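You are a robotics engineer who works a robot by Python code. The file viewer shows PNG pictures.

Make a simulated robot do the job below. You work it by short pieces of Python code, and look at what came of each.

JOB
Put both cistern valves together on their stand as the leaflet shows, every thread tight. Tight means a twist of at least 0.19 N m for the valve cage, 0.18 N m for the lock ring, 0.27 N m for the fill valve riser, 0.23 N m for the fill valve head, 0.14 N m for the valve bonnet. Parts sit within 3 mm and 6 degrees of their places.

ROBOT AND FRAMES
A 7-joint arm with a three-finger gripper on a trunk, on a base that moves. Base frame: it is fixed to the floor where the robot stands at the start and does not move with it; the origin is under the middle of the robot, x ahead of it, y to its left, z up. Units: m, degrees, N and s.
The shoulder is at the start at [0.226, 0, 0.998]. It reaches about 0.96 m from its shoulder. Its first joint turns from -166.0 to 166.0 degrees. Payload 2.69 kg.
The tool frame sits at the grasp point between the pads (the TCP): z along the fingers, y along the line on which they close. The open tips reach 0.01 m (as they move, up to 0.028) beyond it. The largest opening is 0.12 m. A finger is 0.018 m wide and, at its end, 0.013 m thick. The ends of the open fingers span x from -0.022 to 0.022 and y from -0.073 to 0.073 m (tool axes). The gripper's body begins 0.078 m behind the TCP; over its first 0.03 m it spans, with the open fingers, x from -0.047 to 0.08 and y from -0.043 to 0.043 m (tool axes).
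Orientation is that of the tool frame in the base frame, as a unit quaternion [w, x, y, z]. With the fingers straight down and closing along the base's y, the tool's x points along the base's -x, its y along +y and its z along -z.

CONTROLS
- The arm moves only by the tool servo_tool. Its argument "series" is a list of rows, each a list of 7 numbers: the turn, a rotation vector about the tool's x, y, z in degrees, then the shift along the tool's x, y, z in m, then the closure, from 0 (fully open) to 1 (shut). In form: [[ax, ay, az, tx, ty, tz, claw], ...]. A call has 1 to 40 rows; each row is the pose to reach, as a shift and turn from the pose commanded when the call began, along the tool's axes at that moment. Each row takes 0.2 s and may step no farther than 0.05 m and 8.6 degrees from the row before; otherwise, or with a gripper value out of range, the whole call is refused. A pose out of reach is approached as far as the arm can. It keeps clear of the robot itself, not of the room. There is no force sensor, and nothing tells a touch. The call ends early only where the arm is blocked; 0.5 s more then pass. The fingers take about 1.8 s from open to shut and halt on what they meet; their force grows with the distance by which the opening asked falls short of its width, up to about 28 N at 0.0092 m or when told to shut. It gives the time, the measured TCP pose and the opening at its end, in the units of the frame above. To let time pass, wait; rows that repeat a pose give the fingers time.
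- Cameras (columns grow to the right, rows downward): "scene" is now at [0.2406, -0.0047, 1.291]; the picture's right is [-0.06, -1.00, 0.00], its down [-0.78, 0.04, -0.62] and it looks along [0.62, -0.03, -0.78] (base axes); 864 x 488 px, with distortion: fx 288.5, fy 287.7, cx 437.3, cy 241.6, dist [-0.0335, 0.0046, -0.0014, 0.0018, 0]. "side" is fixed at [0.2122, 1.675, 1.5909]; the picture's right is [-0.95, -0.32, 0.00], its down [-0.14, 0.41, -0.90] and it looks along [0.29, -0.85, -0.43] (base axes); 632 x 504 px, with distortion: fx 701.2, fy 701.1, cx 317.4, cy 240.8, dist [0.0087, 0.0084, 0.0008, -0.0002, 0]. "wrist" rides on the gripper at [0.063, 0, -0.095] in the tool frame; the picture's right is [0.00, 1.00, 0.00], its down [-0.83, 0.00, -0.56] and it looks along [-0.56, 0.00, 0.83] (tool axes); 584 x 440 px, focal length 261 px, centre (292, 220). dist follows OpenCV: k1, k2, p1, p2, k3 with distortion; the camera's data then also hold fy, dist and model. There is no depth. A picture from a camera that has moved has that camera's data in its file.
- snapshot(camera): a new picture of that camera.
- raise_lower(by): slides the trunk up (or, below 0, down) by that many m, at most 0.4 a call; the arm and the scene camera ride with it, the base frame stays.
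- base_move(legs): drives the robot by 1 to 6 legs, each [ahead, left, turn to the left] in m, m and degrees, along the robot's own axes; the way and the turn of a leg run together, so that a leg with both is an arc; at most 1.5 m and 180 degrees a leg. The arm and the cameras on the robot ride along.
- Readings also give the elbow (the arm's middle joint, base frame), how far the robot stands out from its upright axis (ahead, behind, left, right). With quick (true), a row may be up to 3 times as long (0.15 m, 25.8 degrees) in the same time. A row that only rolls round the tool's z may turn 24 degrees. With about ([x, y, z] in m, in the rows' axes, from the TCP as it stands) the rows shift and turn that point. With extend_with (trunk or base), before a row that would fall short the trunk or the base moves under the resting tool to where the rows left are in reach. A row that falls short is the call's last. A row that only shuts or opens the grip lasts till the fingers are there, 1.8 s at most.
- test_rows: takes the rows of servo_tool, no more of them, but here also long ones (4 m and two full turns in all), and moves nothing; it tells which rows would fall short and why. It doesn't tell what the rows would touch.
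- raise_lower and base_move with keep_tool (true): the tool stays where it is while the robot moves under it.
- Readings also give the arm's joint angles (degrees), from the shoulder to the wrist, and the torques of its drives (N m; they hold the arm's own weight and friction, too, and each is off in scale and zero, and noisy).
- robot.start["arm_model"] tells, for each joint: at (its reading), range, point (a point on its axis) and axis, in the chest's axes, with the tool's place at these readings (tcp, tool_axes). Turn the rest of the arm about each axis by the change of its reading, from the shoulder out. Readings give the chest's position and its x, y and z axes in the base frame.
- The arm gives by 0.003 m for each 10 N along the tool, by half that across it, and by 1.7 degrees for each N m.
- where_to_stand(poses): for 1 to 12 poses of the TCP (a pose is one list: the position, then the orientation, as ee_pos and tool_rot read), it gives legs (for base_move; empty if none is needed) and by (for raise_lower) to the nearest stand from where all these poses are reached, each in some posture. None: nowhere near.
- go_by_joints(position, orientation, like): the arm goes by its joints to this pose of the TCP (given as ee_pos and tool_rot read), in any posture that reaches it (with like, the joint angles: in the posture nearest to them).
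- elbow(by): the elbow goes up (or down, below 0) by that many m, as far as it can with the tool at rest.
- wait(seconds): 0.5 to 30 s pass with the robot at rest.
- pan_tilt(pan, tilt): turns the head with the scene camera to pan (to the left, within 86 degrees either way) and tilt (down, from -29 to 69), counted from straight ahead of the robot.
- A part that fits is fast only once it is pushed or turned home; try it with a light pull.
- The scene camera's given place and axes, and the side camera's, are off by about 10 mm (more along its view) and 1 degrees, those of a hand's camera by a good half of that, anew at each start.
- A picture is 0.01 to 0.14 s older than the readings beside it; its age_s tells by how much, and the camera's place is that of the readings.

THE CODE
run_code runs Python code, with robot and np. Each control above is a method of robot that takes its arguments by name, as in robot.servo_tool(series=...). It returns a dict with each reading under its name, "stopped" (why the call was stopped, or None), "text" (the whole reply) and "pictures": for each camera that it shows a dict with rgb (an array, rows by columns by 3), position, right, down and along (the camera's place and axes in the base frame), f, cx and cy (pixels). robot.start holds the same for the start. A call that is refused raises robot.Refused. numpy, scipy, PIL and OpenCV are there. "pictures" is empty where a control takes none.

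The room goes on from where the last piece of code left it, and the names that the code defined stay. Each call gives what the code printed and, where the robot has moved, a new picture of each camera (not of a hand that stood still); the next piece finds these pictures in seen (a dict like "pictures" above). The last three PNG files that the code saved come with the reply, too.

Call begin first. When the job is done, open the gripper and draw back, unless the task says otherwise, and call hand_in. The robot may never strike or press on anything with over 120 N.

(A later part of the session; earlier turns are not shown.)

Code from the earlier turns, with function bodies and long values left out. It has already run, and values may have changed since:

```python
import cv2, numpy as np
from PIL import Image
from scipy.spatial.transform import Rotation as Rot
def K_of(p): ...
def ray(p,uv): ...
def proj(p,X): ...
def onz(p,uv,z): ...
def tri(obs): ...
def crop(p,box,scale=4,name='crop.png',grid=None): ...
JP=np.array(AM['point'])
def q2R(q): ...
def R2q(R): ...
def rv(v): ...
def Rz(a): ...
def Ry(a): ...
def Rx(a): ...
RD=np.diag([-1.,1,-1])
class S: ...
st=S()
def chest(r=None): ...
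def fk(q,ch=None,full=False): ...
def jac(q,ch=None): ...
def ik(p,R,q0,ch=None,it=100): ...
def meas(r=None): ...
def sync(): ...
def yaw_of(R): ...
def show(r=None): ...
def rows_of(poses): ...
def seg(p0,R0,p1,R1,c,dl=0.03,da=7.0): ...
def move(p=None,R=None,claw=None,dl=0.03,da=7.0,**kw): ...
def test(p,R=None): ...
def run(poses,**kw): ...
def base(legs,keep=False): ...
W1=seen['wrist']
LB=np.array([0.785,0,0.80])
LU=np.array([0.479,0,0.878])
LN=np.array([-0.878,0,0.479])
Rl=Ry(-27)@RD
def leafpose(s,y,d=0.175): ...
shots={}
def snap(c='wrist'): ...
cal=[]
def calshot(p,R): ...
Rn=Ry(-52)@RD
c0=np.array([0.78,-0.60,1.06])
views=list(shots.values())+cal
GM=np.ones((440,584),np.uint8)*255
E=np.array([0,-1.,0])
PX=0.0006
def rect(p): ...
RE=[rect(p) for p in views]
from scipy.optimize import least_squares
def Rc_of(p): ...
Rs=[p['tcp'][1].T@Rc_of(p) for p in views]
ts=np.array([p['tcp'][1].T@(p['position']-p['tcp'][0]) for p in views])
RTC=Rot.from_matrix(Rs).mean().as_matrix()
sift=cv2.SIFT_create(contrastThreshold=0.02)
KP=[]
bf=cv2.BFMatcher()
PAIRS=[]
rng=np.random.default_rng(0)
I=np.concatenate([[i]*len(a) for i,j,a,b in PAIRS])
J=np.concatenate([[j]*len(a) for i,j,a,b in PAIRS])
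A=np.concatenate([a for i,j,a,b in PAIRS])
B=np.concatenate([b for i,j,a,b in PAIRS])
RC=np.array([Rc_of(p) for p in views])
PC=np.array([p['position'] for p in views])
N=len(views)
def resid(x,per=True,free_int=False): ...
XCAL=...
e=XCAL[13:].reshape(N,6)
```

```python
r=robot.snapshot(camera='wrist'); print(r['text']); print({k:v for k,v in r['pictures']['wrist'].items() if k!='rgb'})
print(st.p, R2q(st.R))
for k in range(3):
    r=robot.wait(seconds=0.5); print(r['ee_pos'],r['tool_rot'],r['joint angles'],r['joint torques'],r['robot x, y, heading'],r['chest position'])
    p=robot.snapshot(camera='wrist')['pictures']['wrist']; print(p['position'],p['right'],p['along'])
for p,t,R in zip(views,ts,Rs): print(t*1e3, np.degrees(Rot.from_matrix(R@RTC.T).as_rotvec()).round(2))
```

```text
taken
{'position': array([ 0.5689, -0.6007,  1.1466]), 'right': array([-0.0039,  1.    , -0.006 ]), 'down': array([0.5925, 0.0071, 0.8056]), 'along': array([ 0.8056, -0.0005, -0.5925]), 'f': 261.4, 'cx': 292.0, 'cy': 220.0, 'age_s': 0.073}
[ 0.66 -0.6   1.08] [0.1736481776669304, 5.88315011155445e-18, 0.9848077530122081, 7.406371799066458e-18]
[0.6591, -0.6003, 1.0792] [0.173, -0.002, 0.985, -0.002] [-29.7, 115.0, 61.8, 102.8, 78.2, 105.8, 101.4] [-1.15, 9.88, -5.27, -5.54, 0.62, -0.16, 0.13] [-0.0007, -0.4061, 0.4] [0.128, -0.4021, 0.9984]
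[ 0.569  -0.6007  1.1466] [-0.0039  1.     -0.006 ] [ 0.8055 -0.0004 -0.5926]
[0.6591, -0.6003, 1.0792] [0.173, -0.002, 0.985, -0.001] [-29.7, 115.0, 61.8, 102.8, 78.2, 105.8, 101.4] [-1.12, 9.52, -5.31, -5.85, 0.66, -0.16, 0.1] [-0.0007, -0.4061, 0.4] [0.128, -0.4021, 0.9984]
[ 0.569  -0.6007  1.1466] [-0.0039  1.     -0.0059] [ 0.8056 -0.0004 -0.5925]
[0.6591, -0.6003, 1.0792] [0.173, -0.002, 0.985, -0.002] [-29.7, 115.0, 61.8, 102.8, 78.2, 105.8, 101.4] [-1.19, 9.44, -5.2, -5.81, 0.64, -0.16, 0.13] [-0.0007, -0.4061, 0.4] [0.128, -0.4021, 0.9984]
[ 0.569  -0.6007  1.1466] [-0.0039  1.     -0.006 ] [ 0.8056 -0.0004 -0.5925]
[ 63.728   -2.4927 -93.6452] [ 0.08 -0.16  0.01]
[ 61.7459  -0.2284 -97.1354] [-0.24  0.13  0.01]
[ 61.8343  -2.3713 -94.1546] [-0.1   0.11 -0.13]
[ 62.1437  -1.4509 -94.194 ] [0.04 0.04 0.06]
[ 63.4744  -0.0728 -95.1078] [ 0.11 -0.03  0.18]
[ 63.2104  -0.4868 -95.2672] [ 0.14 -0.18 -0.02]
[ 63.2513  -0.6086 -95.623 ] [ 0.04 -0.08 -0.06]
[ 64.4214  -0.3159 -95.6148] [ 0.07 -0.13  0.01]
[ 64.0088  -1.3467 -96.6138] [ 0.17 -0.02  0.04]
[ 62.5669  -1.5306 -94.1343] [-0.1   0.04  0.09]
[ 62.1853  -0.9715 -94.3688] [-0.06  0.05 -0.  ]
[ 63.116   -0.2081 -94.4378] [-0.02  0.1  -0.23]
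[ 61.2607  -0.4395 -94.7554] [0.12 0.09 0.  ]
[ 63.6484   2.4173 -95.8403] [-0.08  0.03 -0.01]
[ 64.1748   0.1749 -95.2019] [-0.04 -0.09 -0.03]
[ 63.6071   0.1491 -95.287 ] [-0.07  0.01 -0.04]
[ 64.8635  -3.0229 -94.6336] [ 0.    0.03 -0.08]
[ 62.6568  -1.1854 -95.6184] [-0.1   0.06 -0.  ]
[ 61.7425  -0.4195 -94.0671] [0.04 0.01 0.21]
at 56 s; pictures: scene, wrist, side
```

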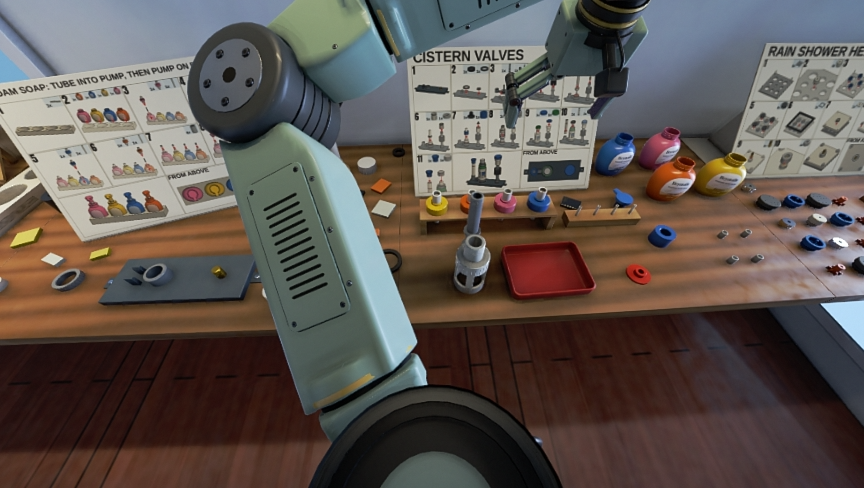

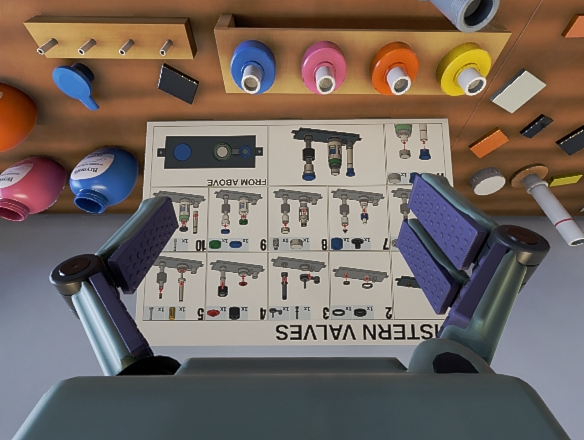

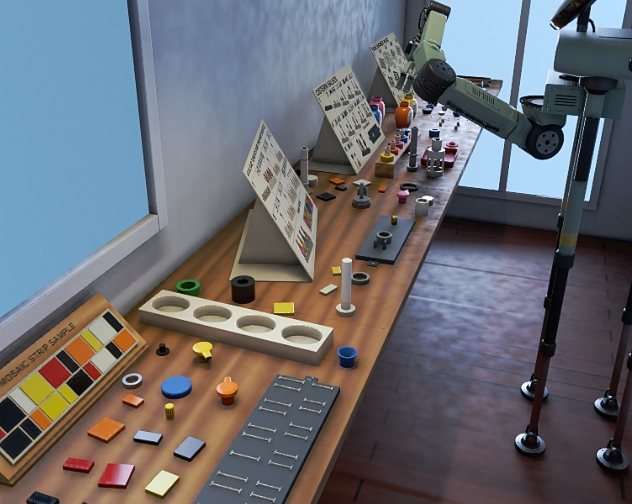

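```python
DRC=Rot.from_rotvec(XCAL[:3]).as_matrix(); DTC=XCAL[3:6].copy()
RTC_R=RTC@DRC; TTC_R=np.array([0.063,-0.0005,-0.095])+RTC@DTC
print(RTC_R,TTC_R)
LOG=[]
def mkcam(P,R,rgb):
    return dict(position=P,right=R[:,0],down=R[:,1],along=R[:,2],f=261.4,cx=291.5,cy=219.5,rgb=rgb)
def toolcam(p): return mkcam(TTC_R,RTC_R,p['rgb'])
def wsnap(wait=0.5):
    if wait: st.r=robot.wait(seconds=wait)
    p=robot.snapshot(camera='wrist')['pictures']['wrist']
    Rc=Rc_of(p); R1=Rc@RTC.T; p1=p['position']-R1@np.array([0.063,-0.0005,-0.095])
    p2,R2=meas()
    R=Rot.from_matrix([R1,R2]).mean([0.7,0.3]).as_matrix(); t=0.65*p1+0.35*p2
    c=mkcam(t+R@TTC_R,R@RTC_R,p['rgb']); c.update(tcp=(t,R),gap=st.r['finger_gap'],q=st.r['joint angles'],cmd=(st.p.copy(),st.R.copy()),m1=(p1,R1),m2=(p2,R2),chest=chest(),base=st.r['robot x, y, heading'],tau=st.r['joint torques'],t=st.r['time'])
    LOG.append(c); return c
def grip(c,n=1):
    return run([(st.p,st.R,c)]*n)
move([0.66,-0.60,1.10],Ry(-25)@RD)
FP={}
for c in [0,0.2,0.4,0.5,0.6,0.7,0.8,0.9,1.0]:
    grip(c); FP[c]=wsnap(); print(c,FP[c]['gap'],st.r['time'])
grip(0.0)
ims=[crop(FP[c],(130,90,460,340),2,None,20) for c in FP]
Image.fromarray(np.vstack([np.hstack(ims[i*3:i*3+3]) for i in range(3)])).save('a.png')
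```

```text
[[ 0.0069 -0.834  -0.5517]
 [ 1.      0.002   0.0096]
 [-0.0069 -0.5518  0.834 ]] [ 0.0726 -0.0006 -0.1064]
0 0.1199 57.1
0.2 0.096 58.4
0.4 0.072 59.7
0.5 0.06 60.9
0.6 0.0478 62.0
0.7 0.0358 63.0
0.8 0.0239 64.3
0.9 0.0118 65.4
1.0 0.0001 66.5
at 68 s; pictures: scene, wrist, side, a.png
```

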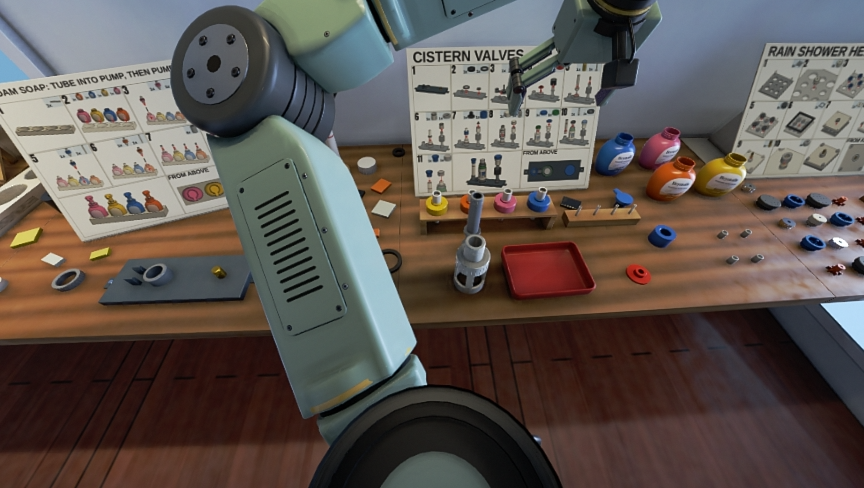

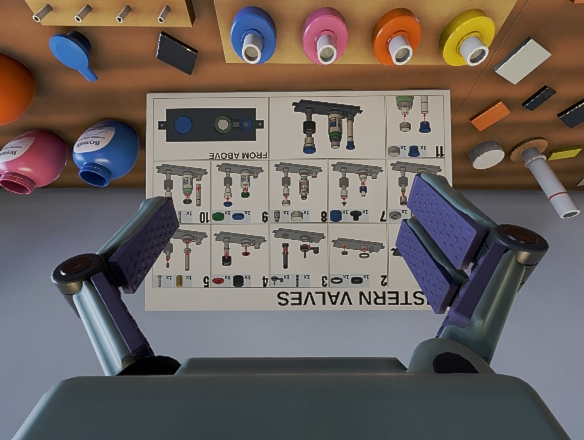

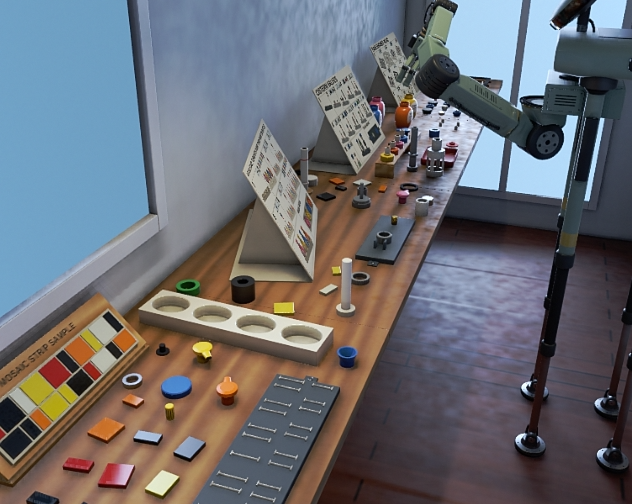

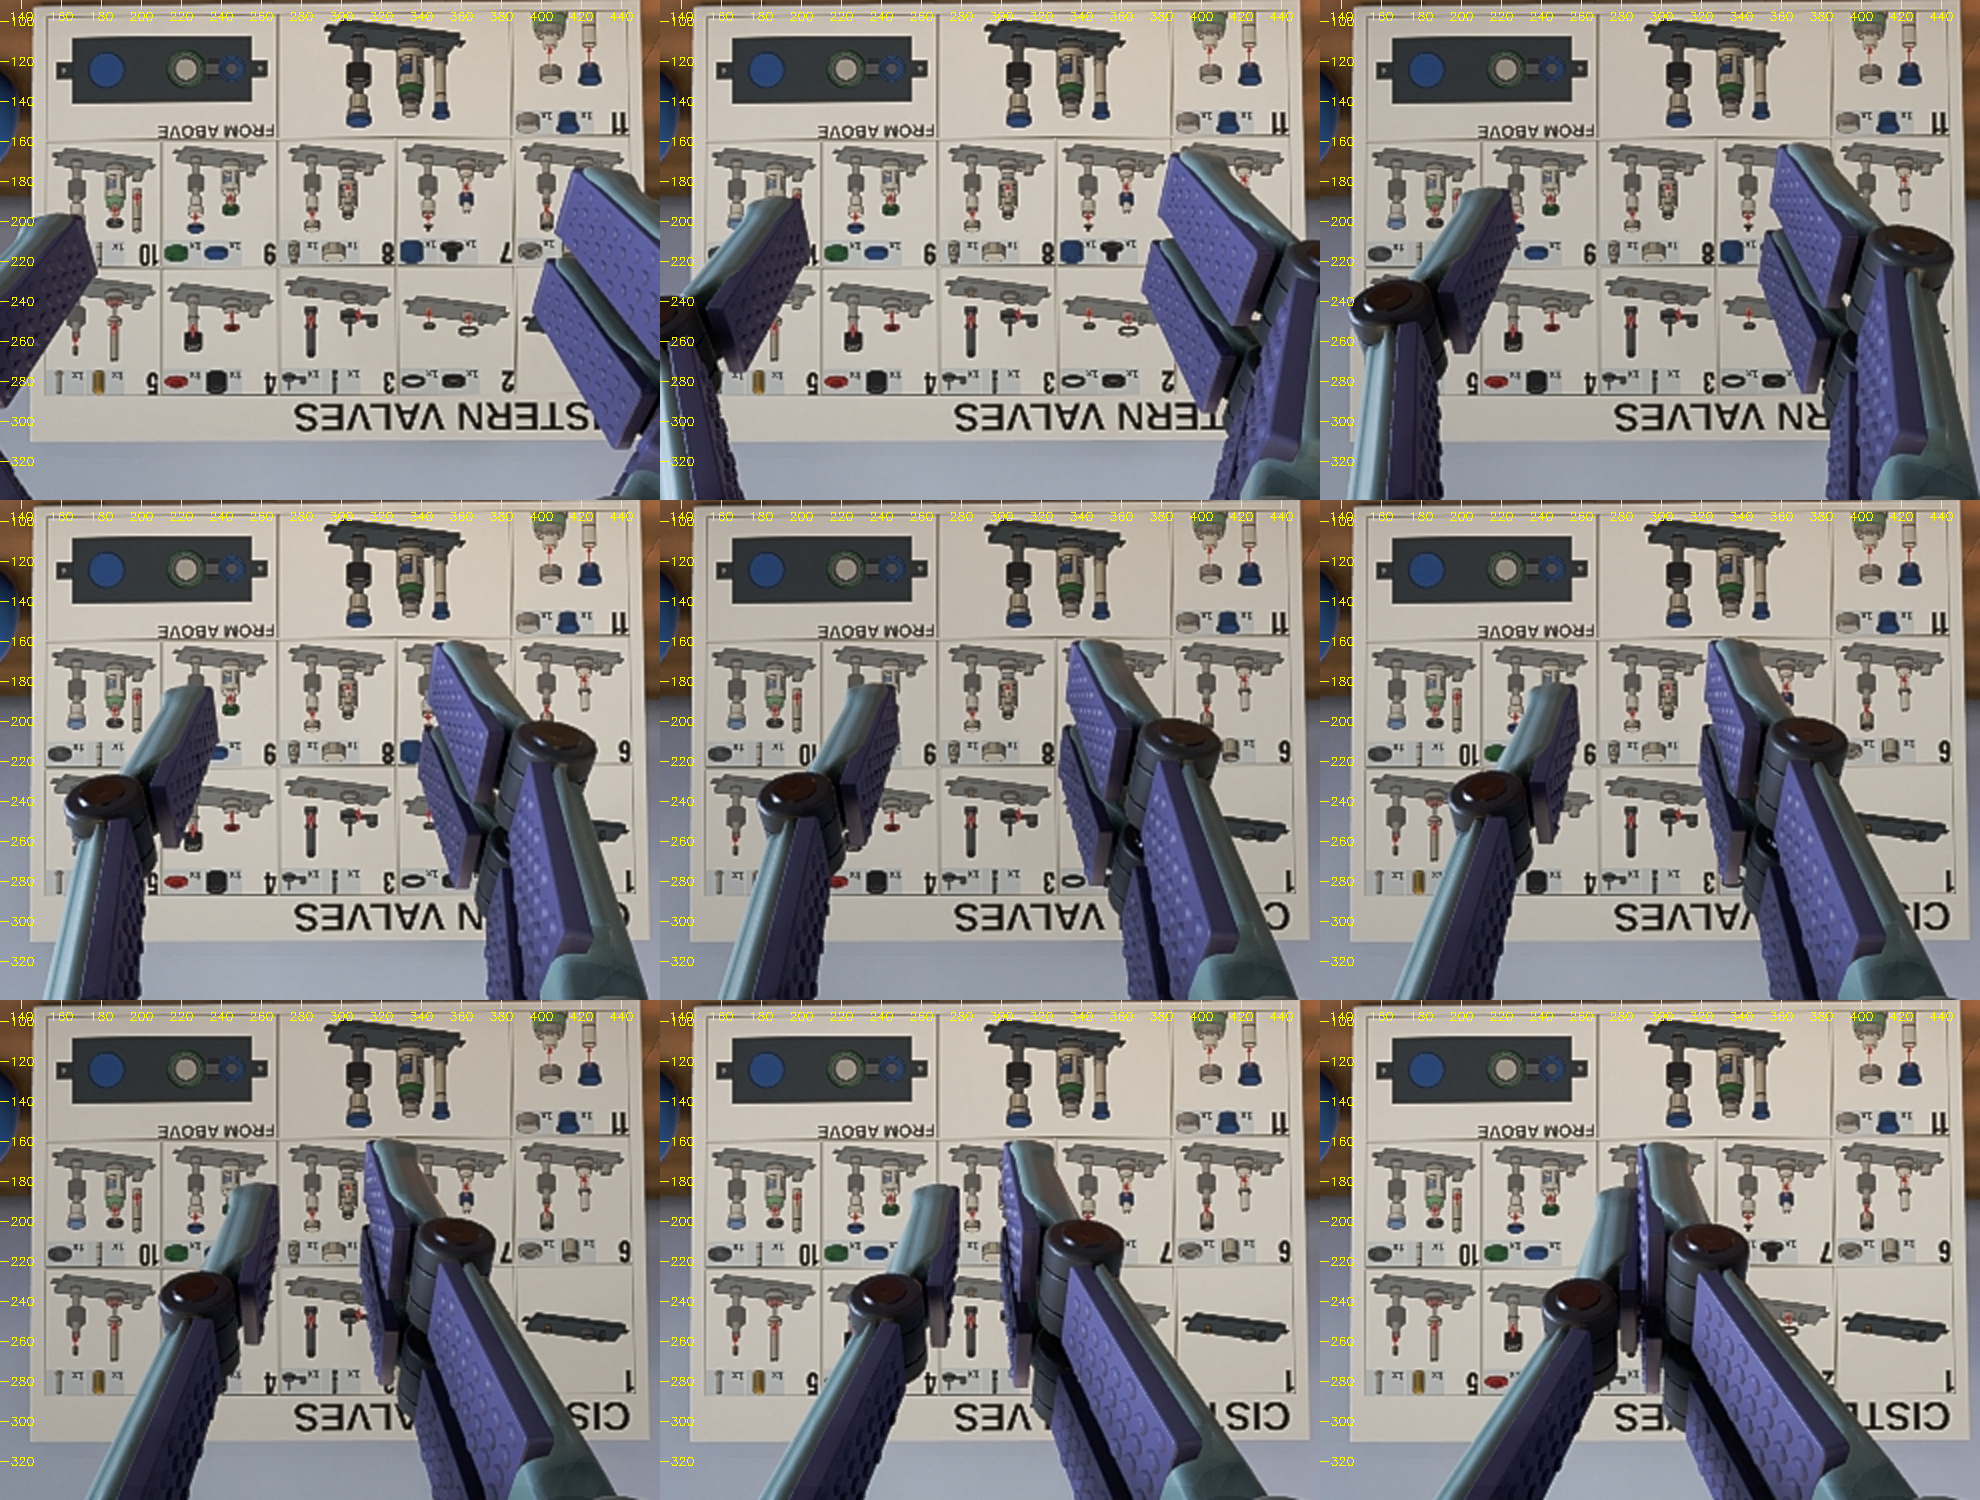

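```python
def draw(p,box,scale,curves=(),pts=(),name='a.png',grid=10,gain=1.0):
    im=p['rgb']
    if gain!=1.0: im=(255*(im/255.)**(1/gain)).astype(np.uint8)
    c=crop(im,box,scale,None,grid)
    x0,y0=max(int(box[0]),0),max(int(box[1]),0)
    cols=[(0,255,0),(255,0,0),(0,255,255),(255,0,255),(255,255,0),(255,128,0)]
    for k,X in enumerate(curves):
        uv=(np.atleast_2d(proj(p,X))-[x0,y0]+.5)*scale-.5
        if len(uv)>12:
            for u in uv: cv2.circle(c,tuple(int(v) for v in np.round(u)),1,cols[k%6],-1)
        else: cv2.polylines(c,[np.round(uv*16).astype(np.int32)],True,cols[k%6],1,cv2.LINE_AA,4)
    for X in pts:
        u=(proj(p,X)-[x0,y0]+.5)*scale-.5; cv2.drawMarker(c,tuple(int(v) for v in np.round(u)),(255,0,0),cv2.MARKER_CROSS,10,1)
    if name: Image.fromarray(c).save(name)
    return c
def pads(g,zt,L=0.04):
    return [np.array([[x0,y,zt],[x1,y,zt],[x1,y,zt-L],[x0,y,zt-L]]) for x0,x1,y in [(-.009,.009,-g/2),(.004,.022,g/2),(-.022,-.004,g/2)]]
draw(toolcam(FP[0]),(100,150,500,330),4,pads(0.12,0.010),name='a.png')
draw(toolcam(FP[0.5]),(190,140,400,300),6,pads(0.06,0.0265),name='b.png')
draw(toolcam(FP[0.8]),(210,140,380,300),6,pads(0.024,0.028),name='c.png')
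```

```text
at 68 s; pictures: a.png, b.png, c.png
```

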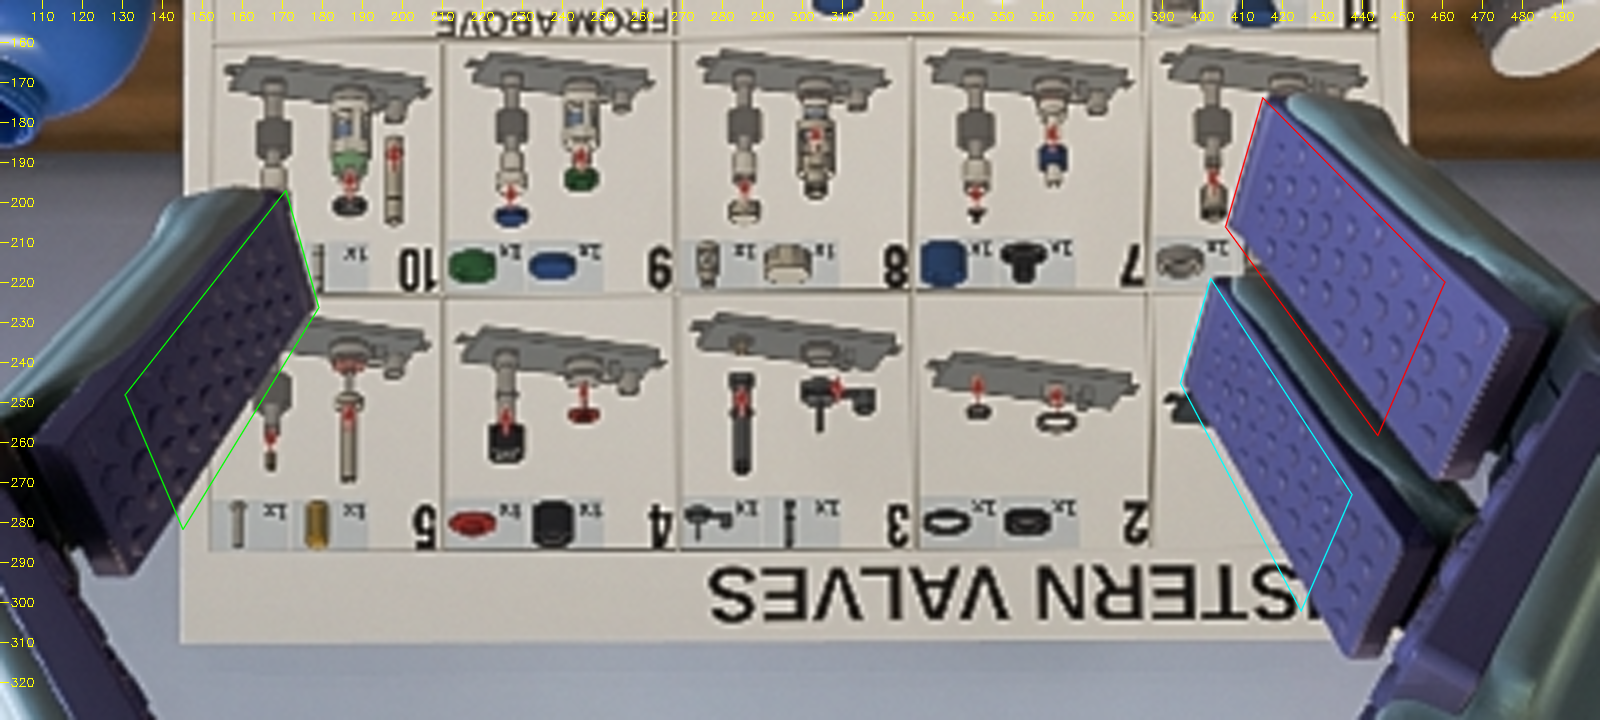

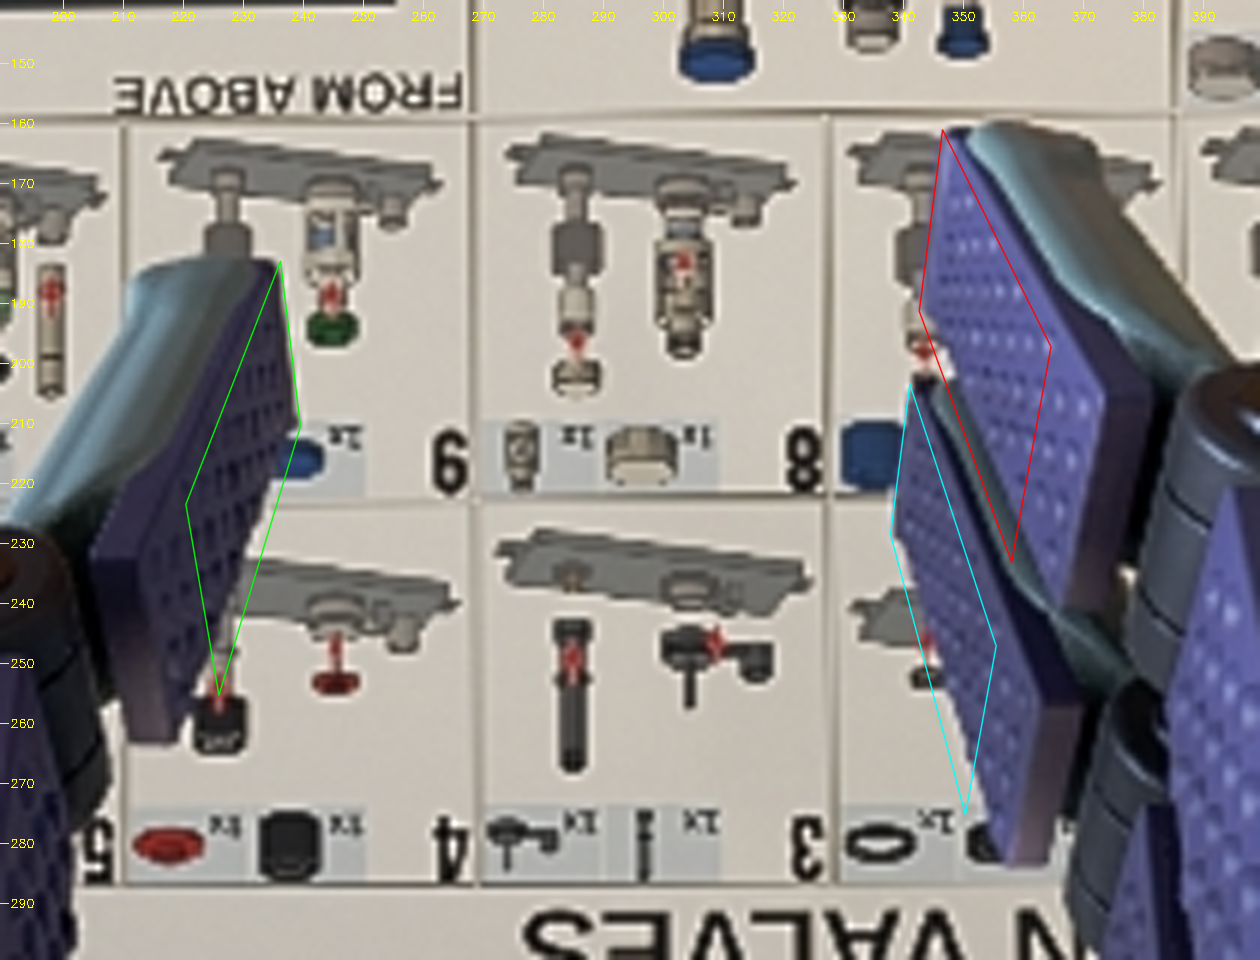

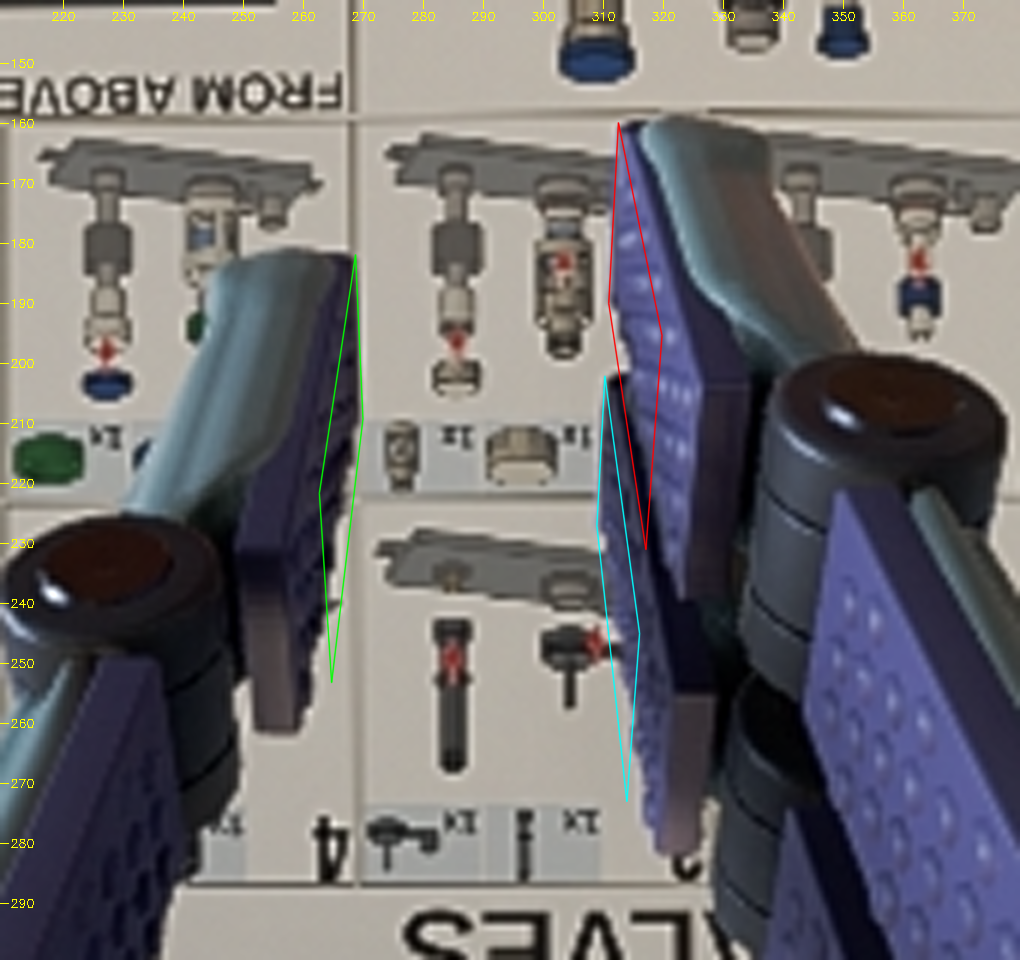

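```python
def tipz(g): return float(np.interp(g,[0,0.012,0.024,0.036,0.048,0.06,0.072,0.096,0.12],[0.0262,0.0272,0.028,0.028,0.0275,0.0265,0.0248,0.0192,0.010]))
def RY(yaw,pitch=0): return Rz(yaw)@Ry(pitch)@RD
move([0.62,-0.62,1.10],RY(0))
r=robot.raise_lower(by=0.03,keep_tool=True); st.r=r; sync(); print(r['text'])
move([0.62,-0.62,1.10],RY(0))
move([0.58,-0.86,1.03],RY(0,10)); V1=wsnap(); show()
move([0.60,-0.60,1.08],RY(0,10))
move([0.62,-0.42,1.06],RY(0,10)); V2=wsnap(); show()
move([0.80,-0.26,1.06],RY(0,0)); V3=wsnap(); show()
for v,n in zip([V1,V2,V3],'abc'): crop(v,(0,0,584,380),3,n+'.png',20)
```

```text
time: 70.8
ee_pos: [0.6208, -0.6204, 1.0991]
tool_rot: [0.001, -0.002, 1.0, -0.001]
finger_gap: 0.1195
joint angles: [-22.9, 112.7, 63.6, 93.5, 63.6, 112.7, 98.6]
joint torques: [-1.54, 10.25, -5.44, -4.07, 0.15, -0.14, 0.09]
elbow: [0.5416, -0.303, 1.1814]
trunk travel left (down, up): [-0.606, 0.007]
robot x, y, heading: [-0.0006, -0.4061, 0.4]
stands out: [0.665, 0.306, 0.306, 0.306]
chest position: [0.1271, -0.4013, 1.0288]
chest axes: [[1.0, 0.0045, 0.0], [-0.0045, 1.0, 0.0], [0.0, 0.0, 1.0]]
head pan, tilt: [-3.2, 51.7]
t 74.1 pos [ 0.5785 -0.8605  1.0301] yaw 0.0 z [-0.173  0.006 -0.985] gap 0.1195 q [15.7, 108.8, 79.9, 64.2, 66.5, 108.1, 93.7] stop None
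t 78.7 pos [ 0.6212 -0.42    1.0596] yaw -0.1 z [-0.173  0.002 -0.985] gap 0.1195 q [-53.9, 111.8, 66.9, 102.1, 54.0, 111.6, 120.9] stop None
t 81.4 pos [ 0.8019 -0.2606  1.0603] yaw -0.2 z [ 0.002  0.002 -1.   ] gap 0.1195 q [-47.5, 109.5, 75.2, 63.8, 78.2, 111.3, 159.4] stop None
at 81 s; pictures: scene, wrist, side, a.png, b.png, c.png
```

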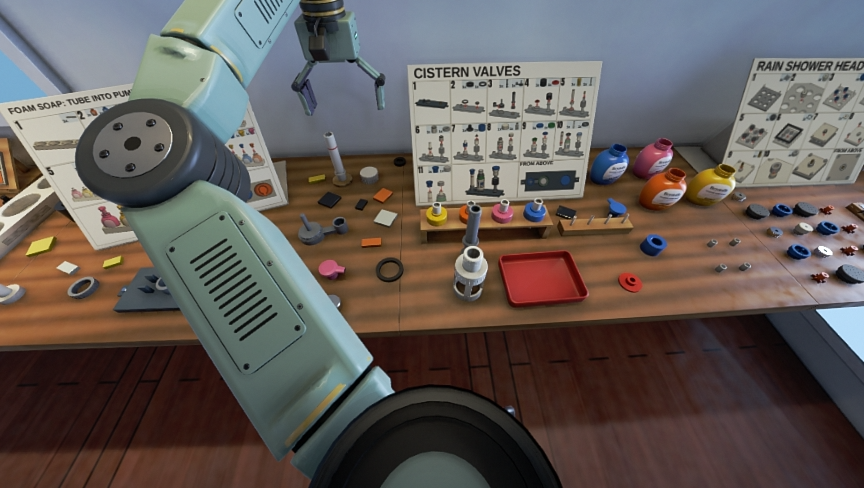

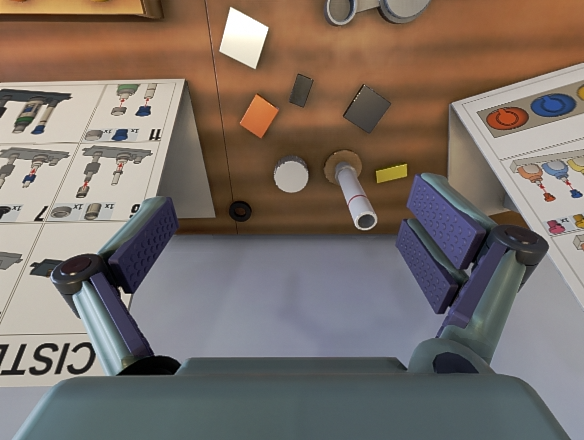

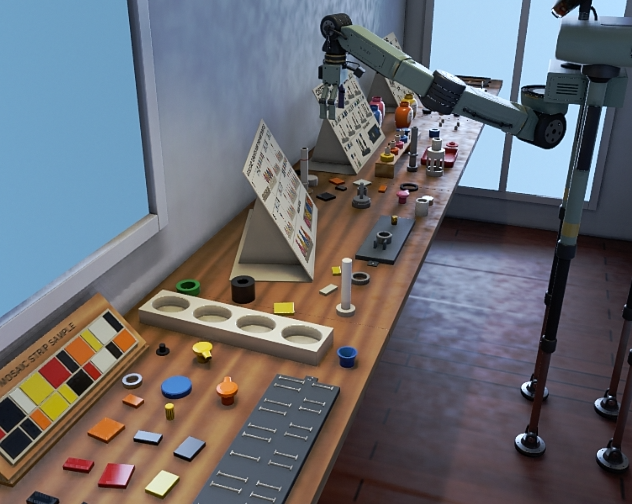

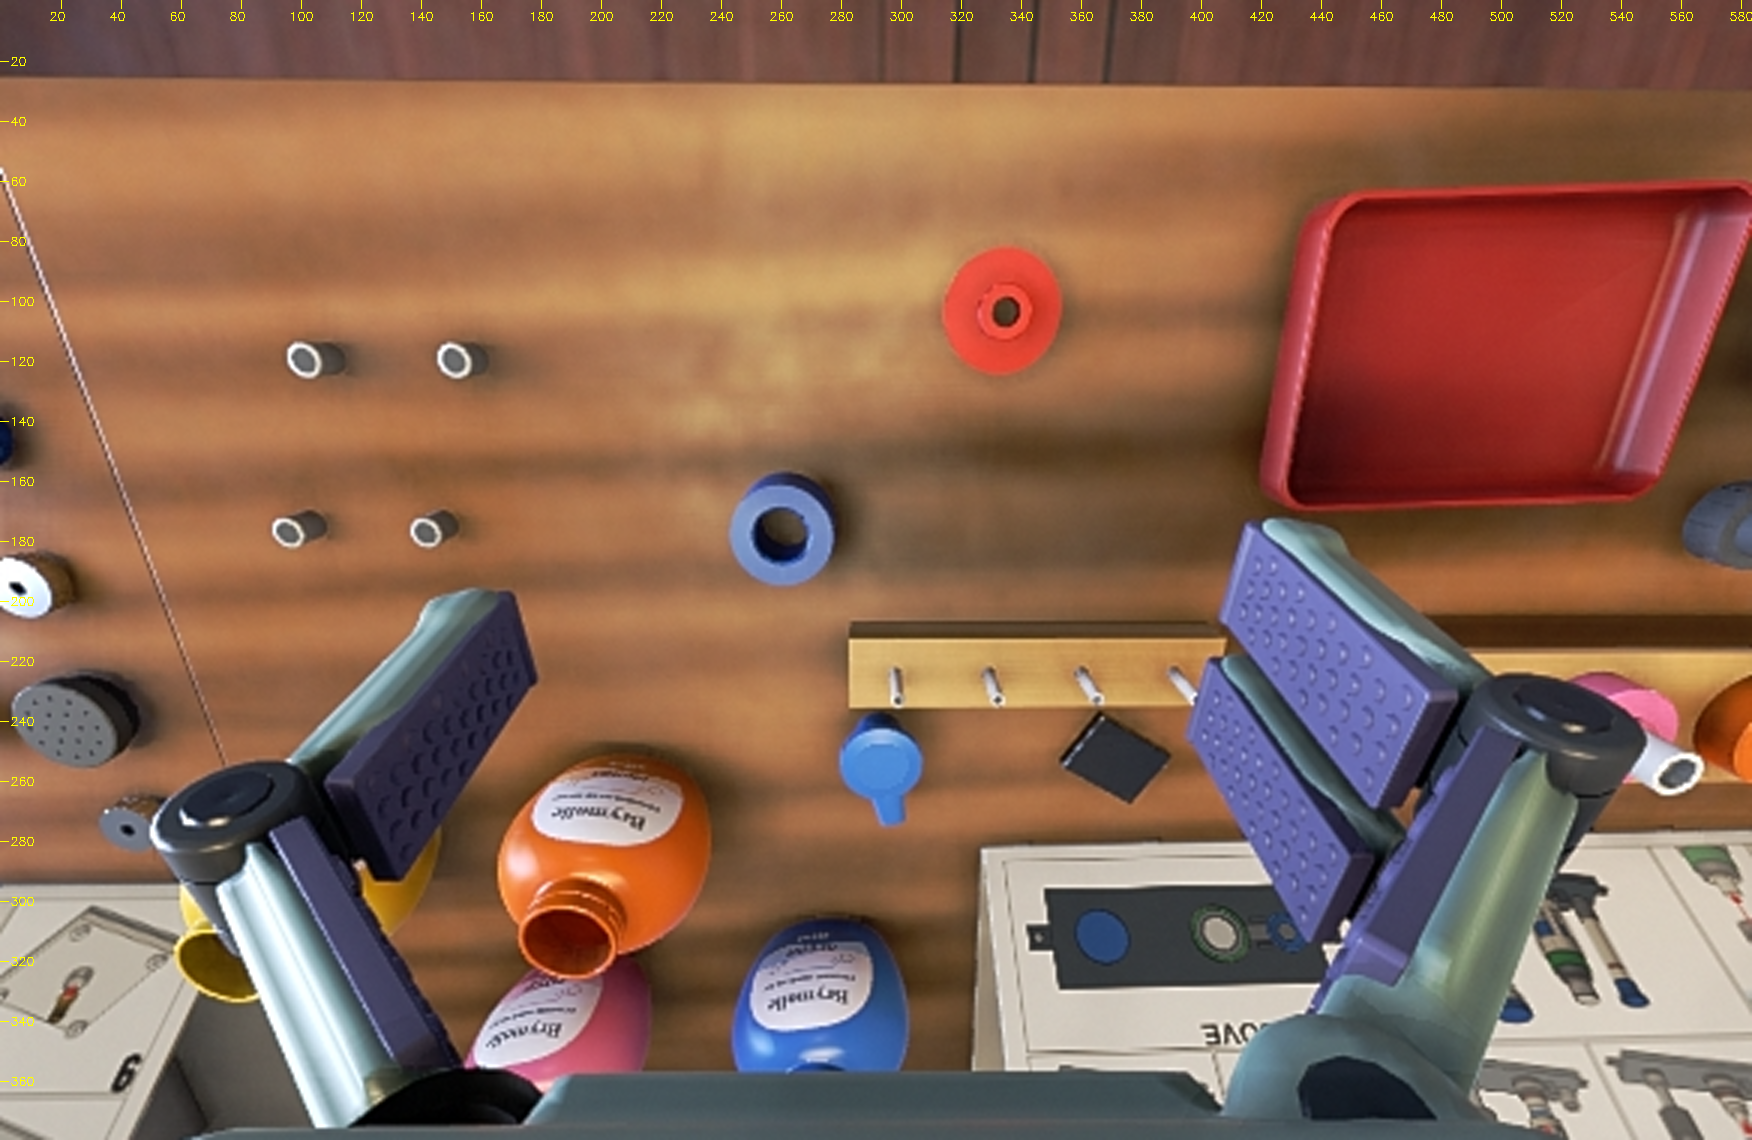

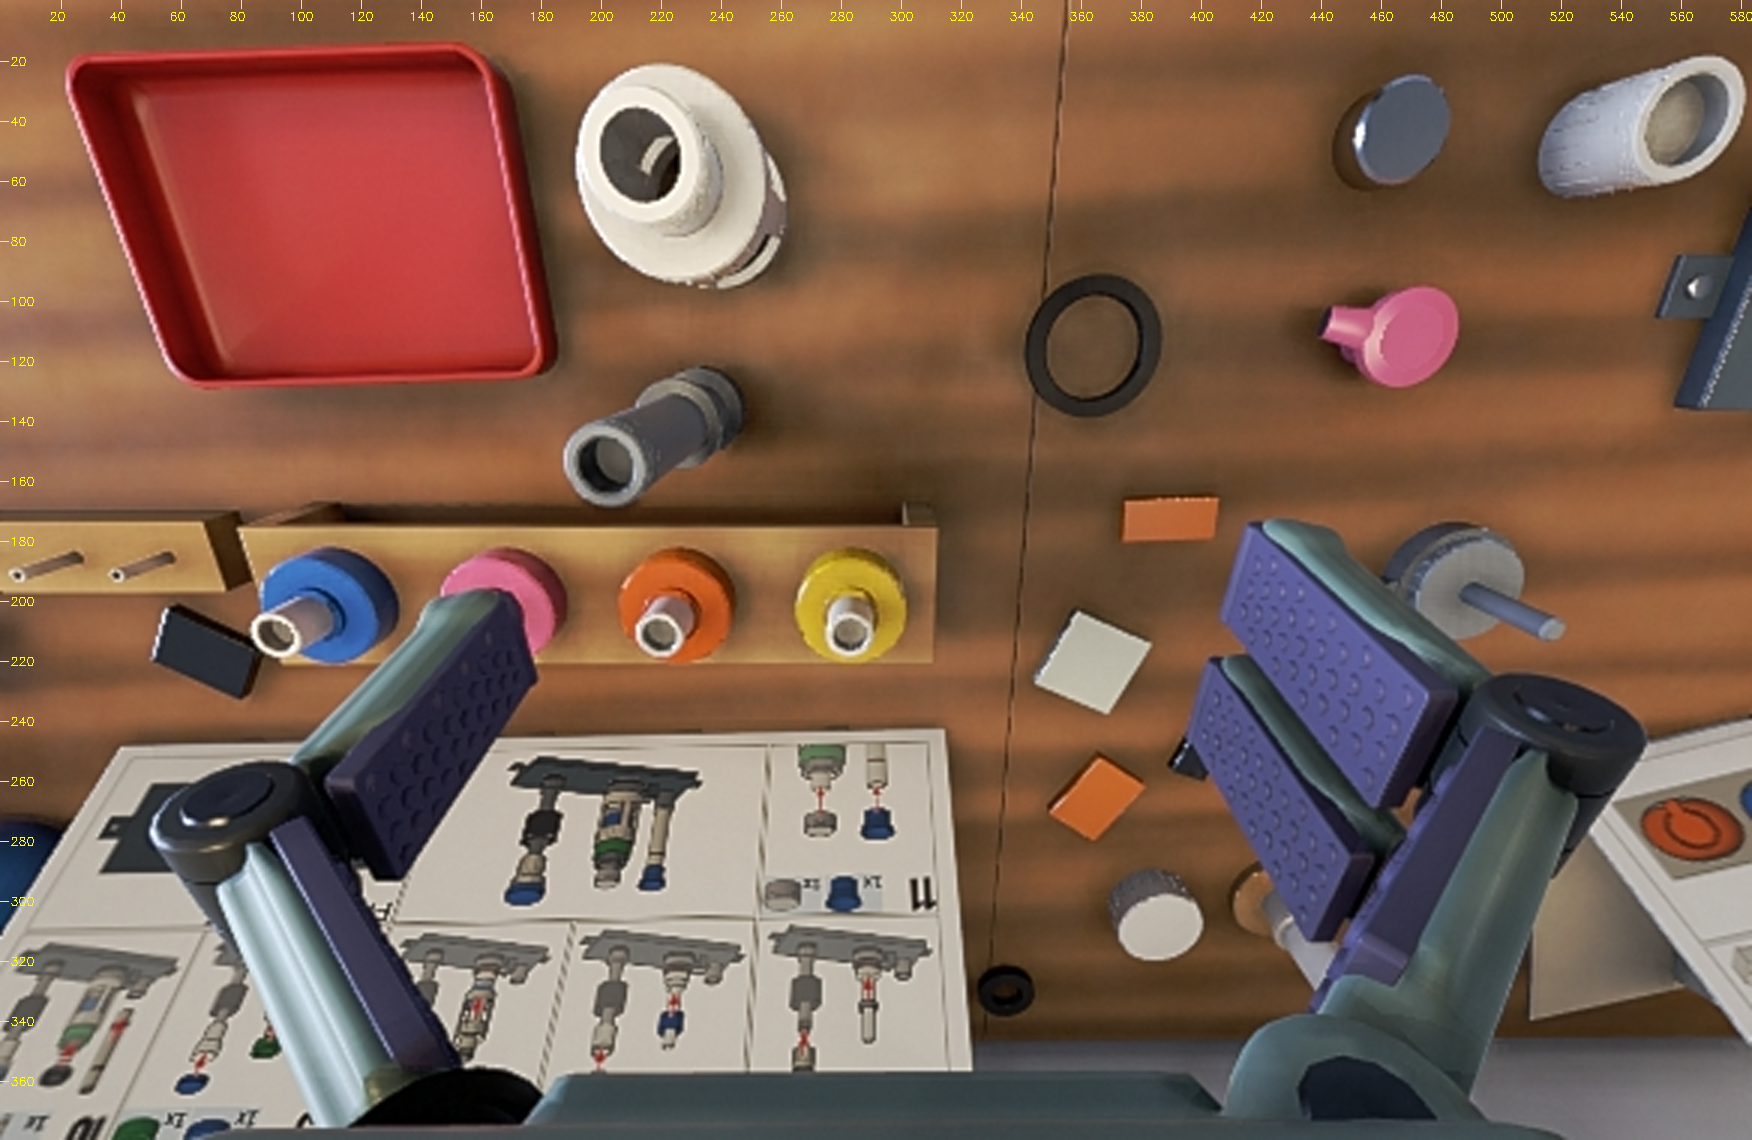

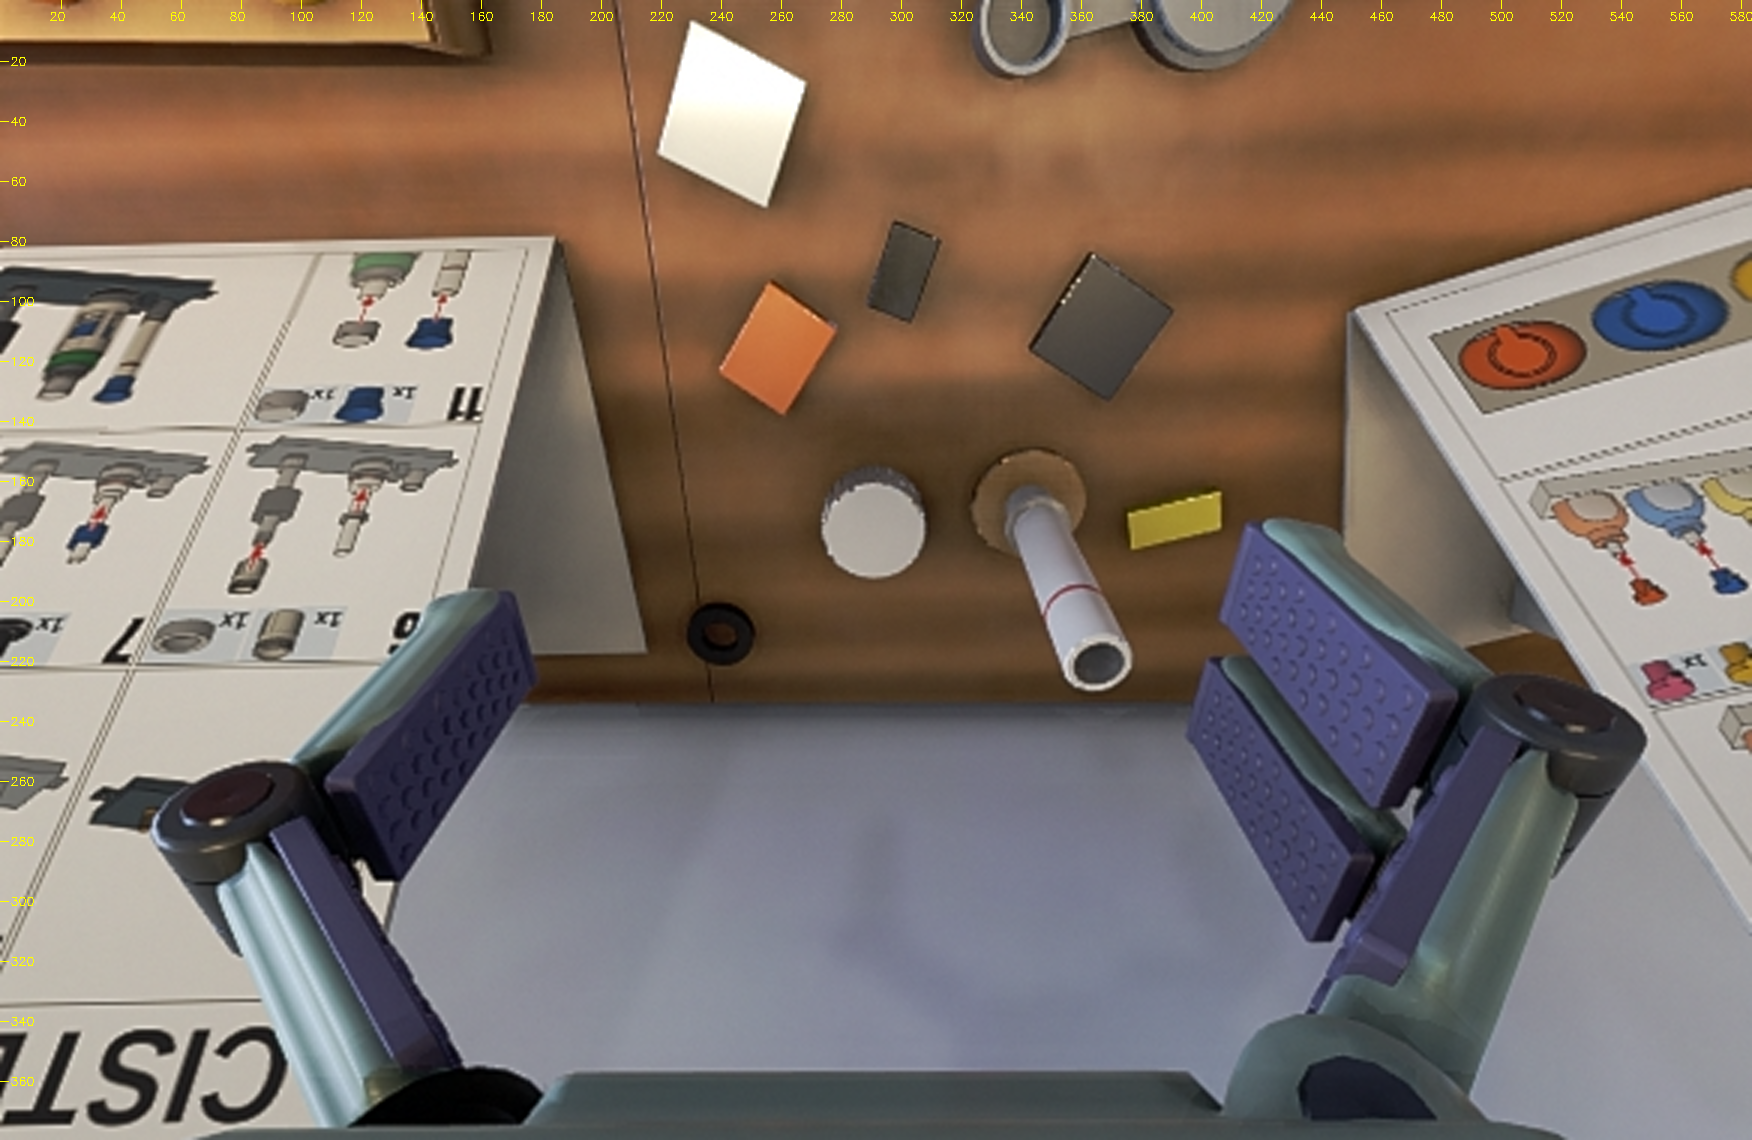

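```python
for n,a,b in [('washer',(335,329.5),(239.7,211)),('bonnet top',(386.5,308),(290.7,176)),('tile',(359,203),(230,6.5)),('tile',(369,237.5),(255,68.5)),('otile',(366,251),(257,93.5)),('leaf corner',(314.5,242.5),(184.3,78.5)),('soap leaf',(509,339),(490,216))]:
    print(n,tri([(V2,a),(V3,b)]))
ZT=0.802
print('wall',onz(V3,[(200,234),(380,234)],ZT),'leaf foot',onz(V3,[(215,217),(184,78)],ZT),'soap',onz(V3,(450,104),ZT))
print('tube base',onz(V3,(342.5,167),ZT+0.004))
print('oring',onz(V2,(364,115),ZT+.004),'button',onz(V2,(461,46),ZT),'head',onz(V2,(530,47),ZT),'cage',onz(V2,(237,67),ZT),'riser',onz(V2,(235,135),ZT),'vbase',onz(V2,(482,192),ZT))
print('seal',onz(V1,(333.5,103),ZT),'bfloat',onz(V1,(262,173),ZT),'edge',onz(V1,[(100,26),(500,29)],ZT))
Lf=views[6]; 
def fix(p):
    Rc=Rc_of(p); return mkcam(p['position']+Rc@DTC,Rc@DRC,p['rgb'])
F1=fix(W1); 
n=Rot.from_rotvec([0,XCAL[6],XCAL[7]]).apply(LN); d=n@(LB+[0,-0.6,0]+LU*0.15)+XCAL[8]
for uv in [(434,332),(154,334),(429,133),(156,135)]:
    v=ray(F1,uv); print(F1['position']+v*(d-n@F1['position'])/(n@v))
```

```text
washer (array([ 0.9403, -0.3375,  0.8243]), [array([-0.1,  0.2]), array([ 0.2, -0.2])])
bonnet top (array([ 0.8746, -0.2595,  0.8418]), [array([-0.1,  0.1]), array([ 0.1, -0.1])])
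tile (array([ 0.6959, -0.3209,  0.8269]), [array([-0.2,  0.2]), array([ 0.3, -0.4])])
tile (array([ 0.7504, -0.2998,  0.8282]), [array([ 0., -0.]), array([-0.,  0.])])
otile (array([ 0.7766, -0.2999,  0.8234]), [array([ 0., -0.]), array([-0.1,  0.1])])
leaf corner (array([ 0.7606, -0.3818,  0.8255]), [array([-0.1,  0.1]), array([ 0.2, -0.2])])
soap leaf (array([ 0.9312, -0.0122,  0.8584]), [array([21.4,  1.5]), array([-25. ,   1.6])])
wall [[ 1.0012 -0.4163  0.802 ]
 [ 1.0023 -0.1032  0.802 ]] leaf foot [[ 0.9661 -0.3848  0.802 ]
 [ 0.7625 -0.3905  0.802 ]] soap [ 0.7914 -0.0522  0.802 ]
tube base [ 0.8766 -0.1835  0.806 ]
oring [ 0.5795 -0.3212  0.806 ] button [ 0.5008 -0.2102  0.802 ] head [ 0.5013 -0.1248  0.802 ] cage [ 0.5245 -0.4855  0.802 ] riser [ 0.6057 -0.4946  0.802 ] vbase [ 0.687  -0.1289  0.802 ]
seal [ 0.5223 -0.8061  0.802 ] bfloat [ 0.6083 -0.8961  0.802 ] edge [[ 0.4473 -1.0649  0.802 ]
 [ 0.4466 -0.6267  0.802 ]]
[ 0.9121 -0.3802  1.0859]
[ 0.9208 -0.798   1.0858]
[ 0.762  -0.3822  0.8261]
[ 0.77   -0.801   0.8246]
at 81 s; pictures: none, as the robot has not moved
```

```python
ZT=0.82
def cur_yaw(): return yaw_of(st.R)
def goto(p,yaw=None,pitch=0,claw=None,dl=0.035,da=8.0,roll=0,dyaw=None):
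    """straight move; yaw is interpolated the way that keeps joint 7 in range"""
    p=np.array(p,float); y0=yaw_of(st.R)
    T0=(Rz(y0).T@st.R)@RD.T; w0=Rot.from_matrix(T0).as_rotvec()
    if dyaw is None:
        d=0 if yaw is None else (yaw-y0+180)%360-180
        q7=st.r['joint angles'][6]
        c,C=chest(); sh=c+C@JP[1]
        def head(pp):
            v=pp[:2]-sh[:2]; r=np.linalg.norm(v); return np.degrees(np.arctan2(v[1],v[0]))-np.degrees(np.arccos(min(1,r/0.70)))
        dh=head(p)-head(st.p)
        cands=[d+k*360 for k in (-1,0,1)]
        d=min(cands,key=lambda dd:(max(0,abs(q7+dh-dd)-166),abs(dd)))
    else: d=dyaw
    T1=Ry(pitch)@Rx(roll); w1=Rot.from_matrix(T1).as_rotvec()
    pure=np.linalg.norm(p-st.p)<1e-6 and np.linalg.norm(w1-w0)<1e-4
    n=max(1,int(np.ceil(max(np.linalg.norm(p-st.p)/dl,(np.hypot(abs(d),np.degrees(np.linalg.norm(w1-w0)))+0.3*np.degrees(np.linalg.norm(w1-w0)))/(20 if pure and da>=8 else da)))))
    c=st.claw if claw is None else claw
    poses=[(st.p+(p-st.p)*k/n,Rz(y0+d*k/n)@Rot.from_rotvec(w0+(w1-w0)*k/n).as_matrix()@RD,c) for k in range(1,n+1)]
    m=max(1,min(40,int(170/(abs(d)/n+1e-6))))
    for i in range(0,n,m): r=run(poses[i:i+m])
    return r
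goto([0.58,-0.40,1.10],0)
base([[0,0.42,0]])
goto([0.55,0.06,1.02],0); SV=[wsnap()]; show(); print(st.r['elbow'])
crop(SV[0],(0,0,584,380),3,'a.png',20)
```

```text
base [-0.0023, 0.0138, 0.7] None
t 88.7 pos [0.5504 0.0602 1.0194] yaw 0.0 z [ 0.002  0.002 -1.   ] gap 0.1195 q [-75.8, 108.4, 59.9, 124.4, 57.4, 102.3, 123.2] stop None
[0.3338, 0.3371, 1.1591]
at 89 s; pictures: scene, wrist, side, a.png
```

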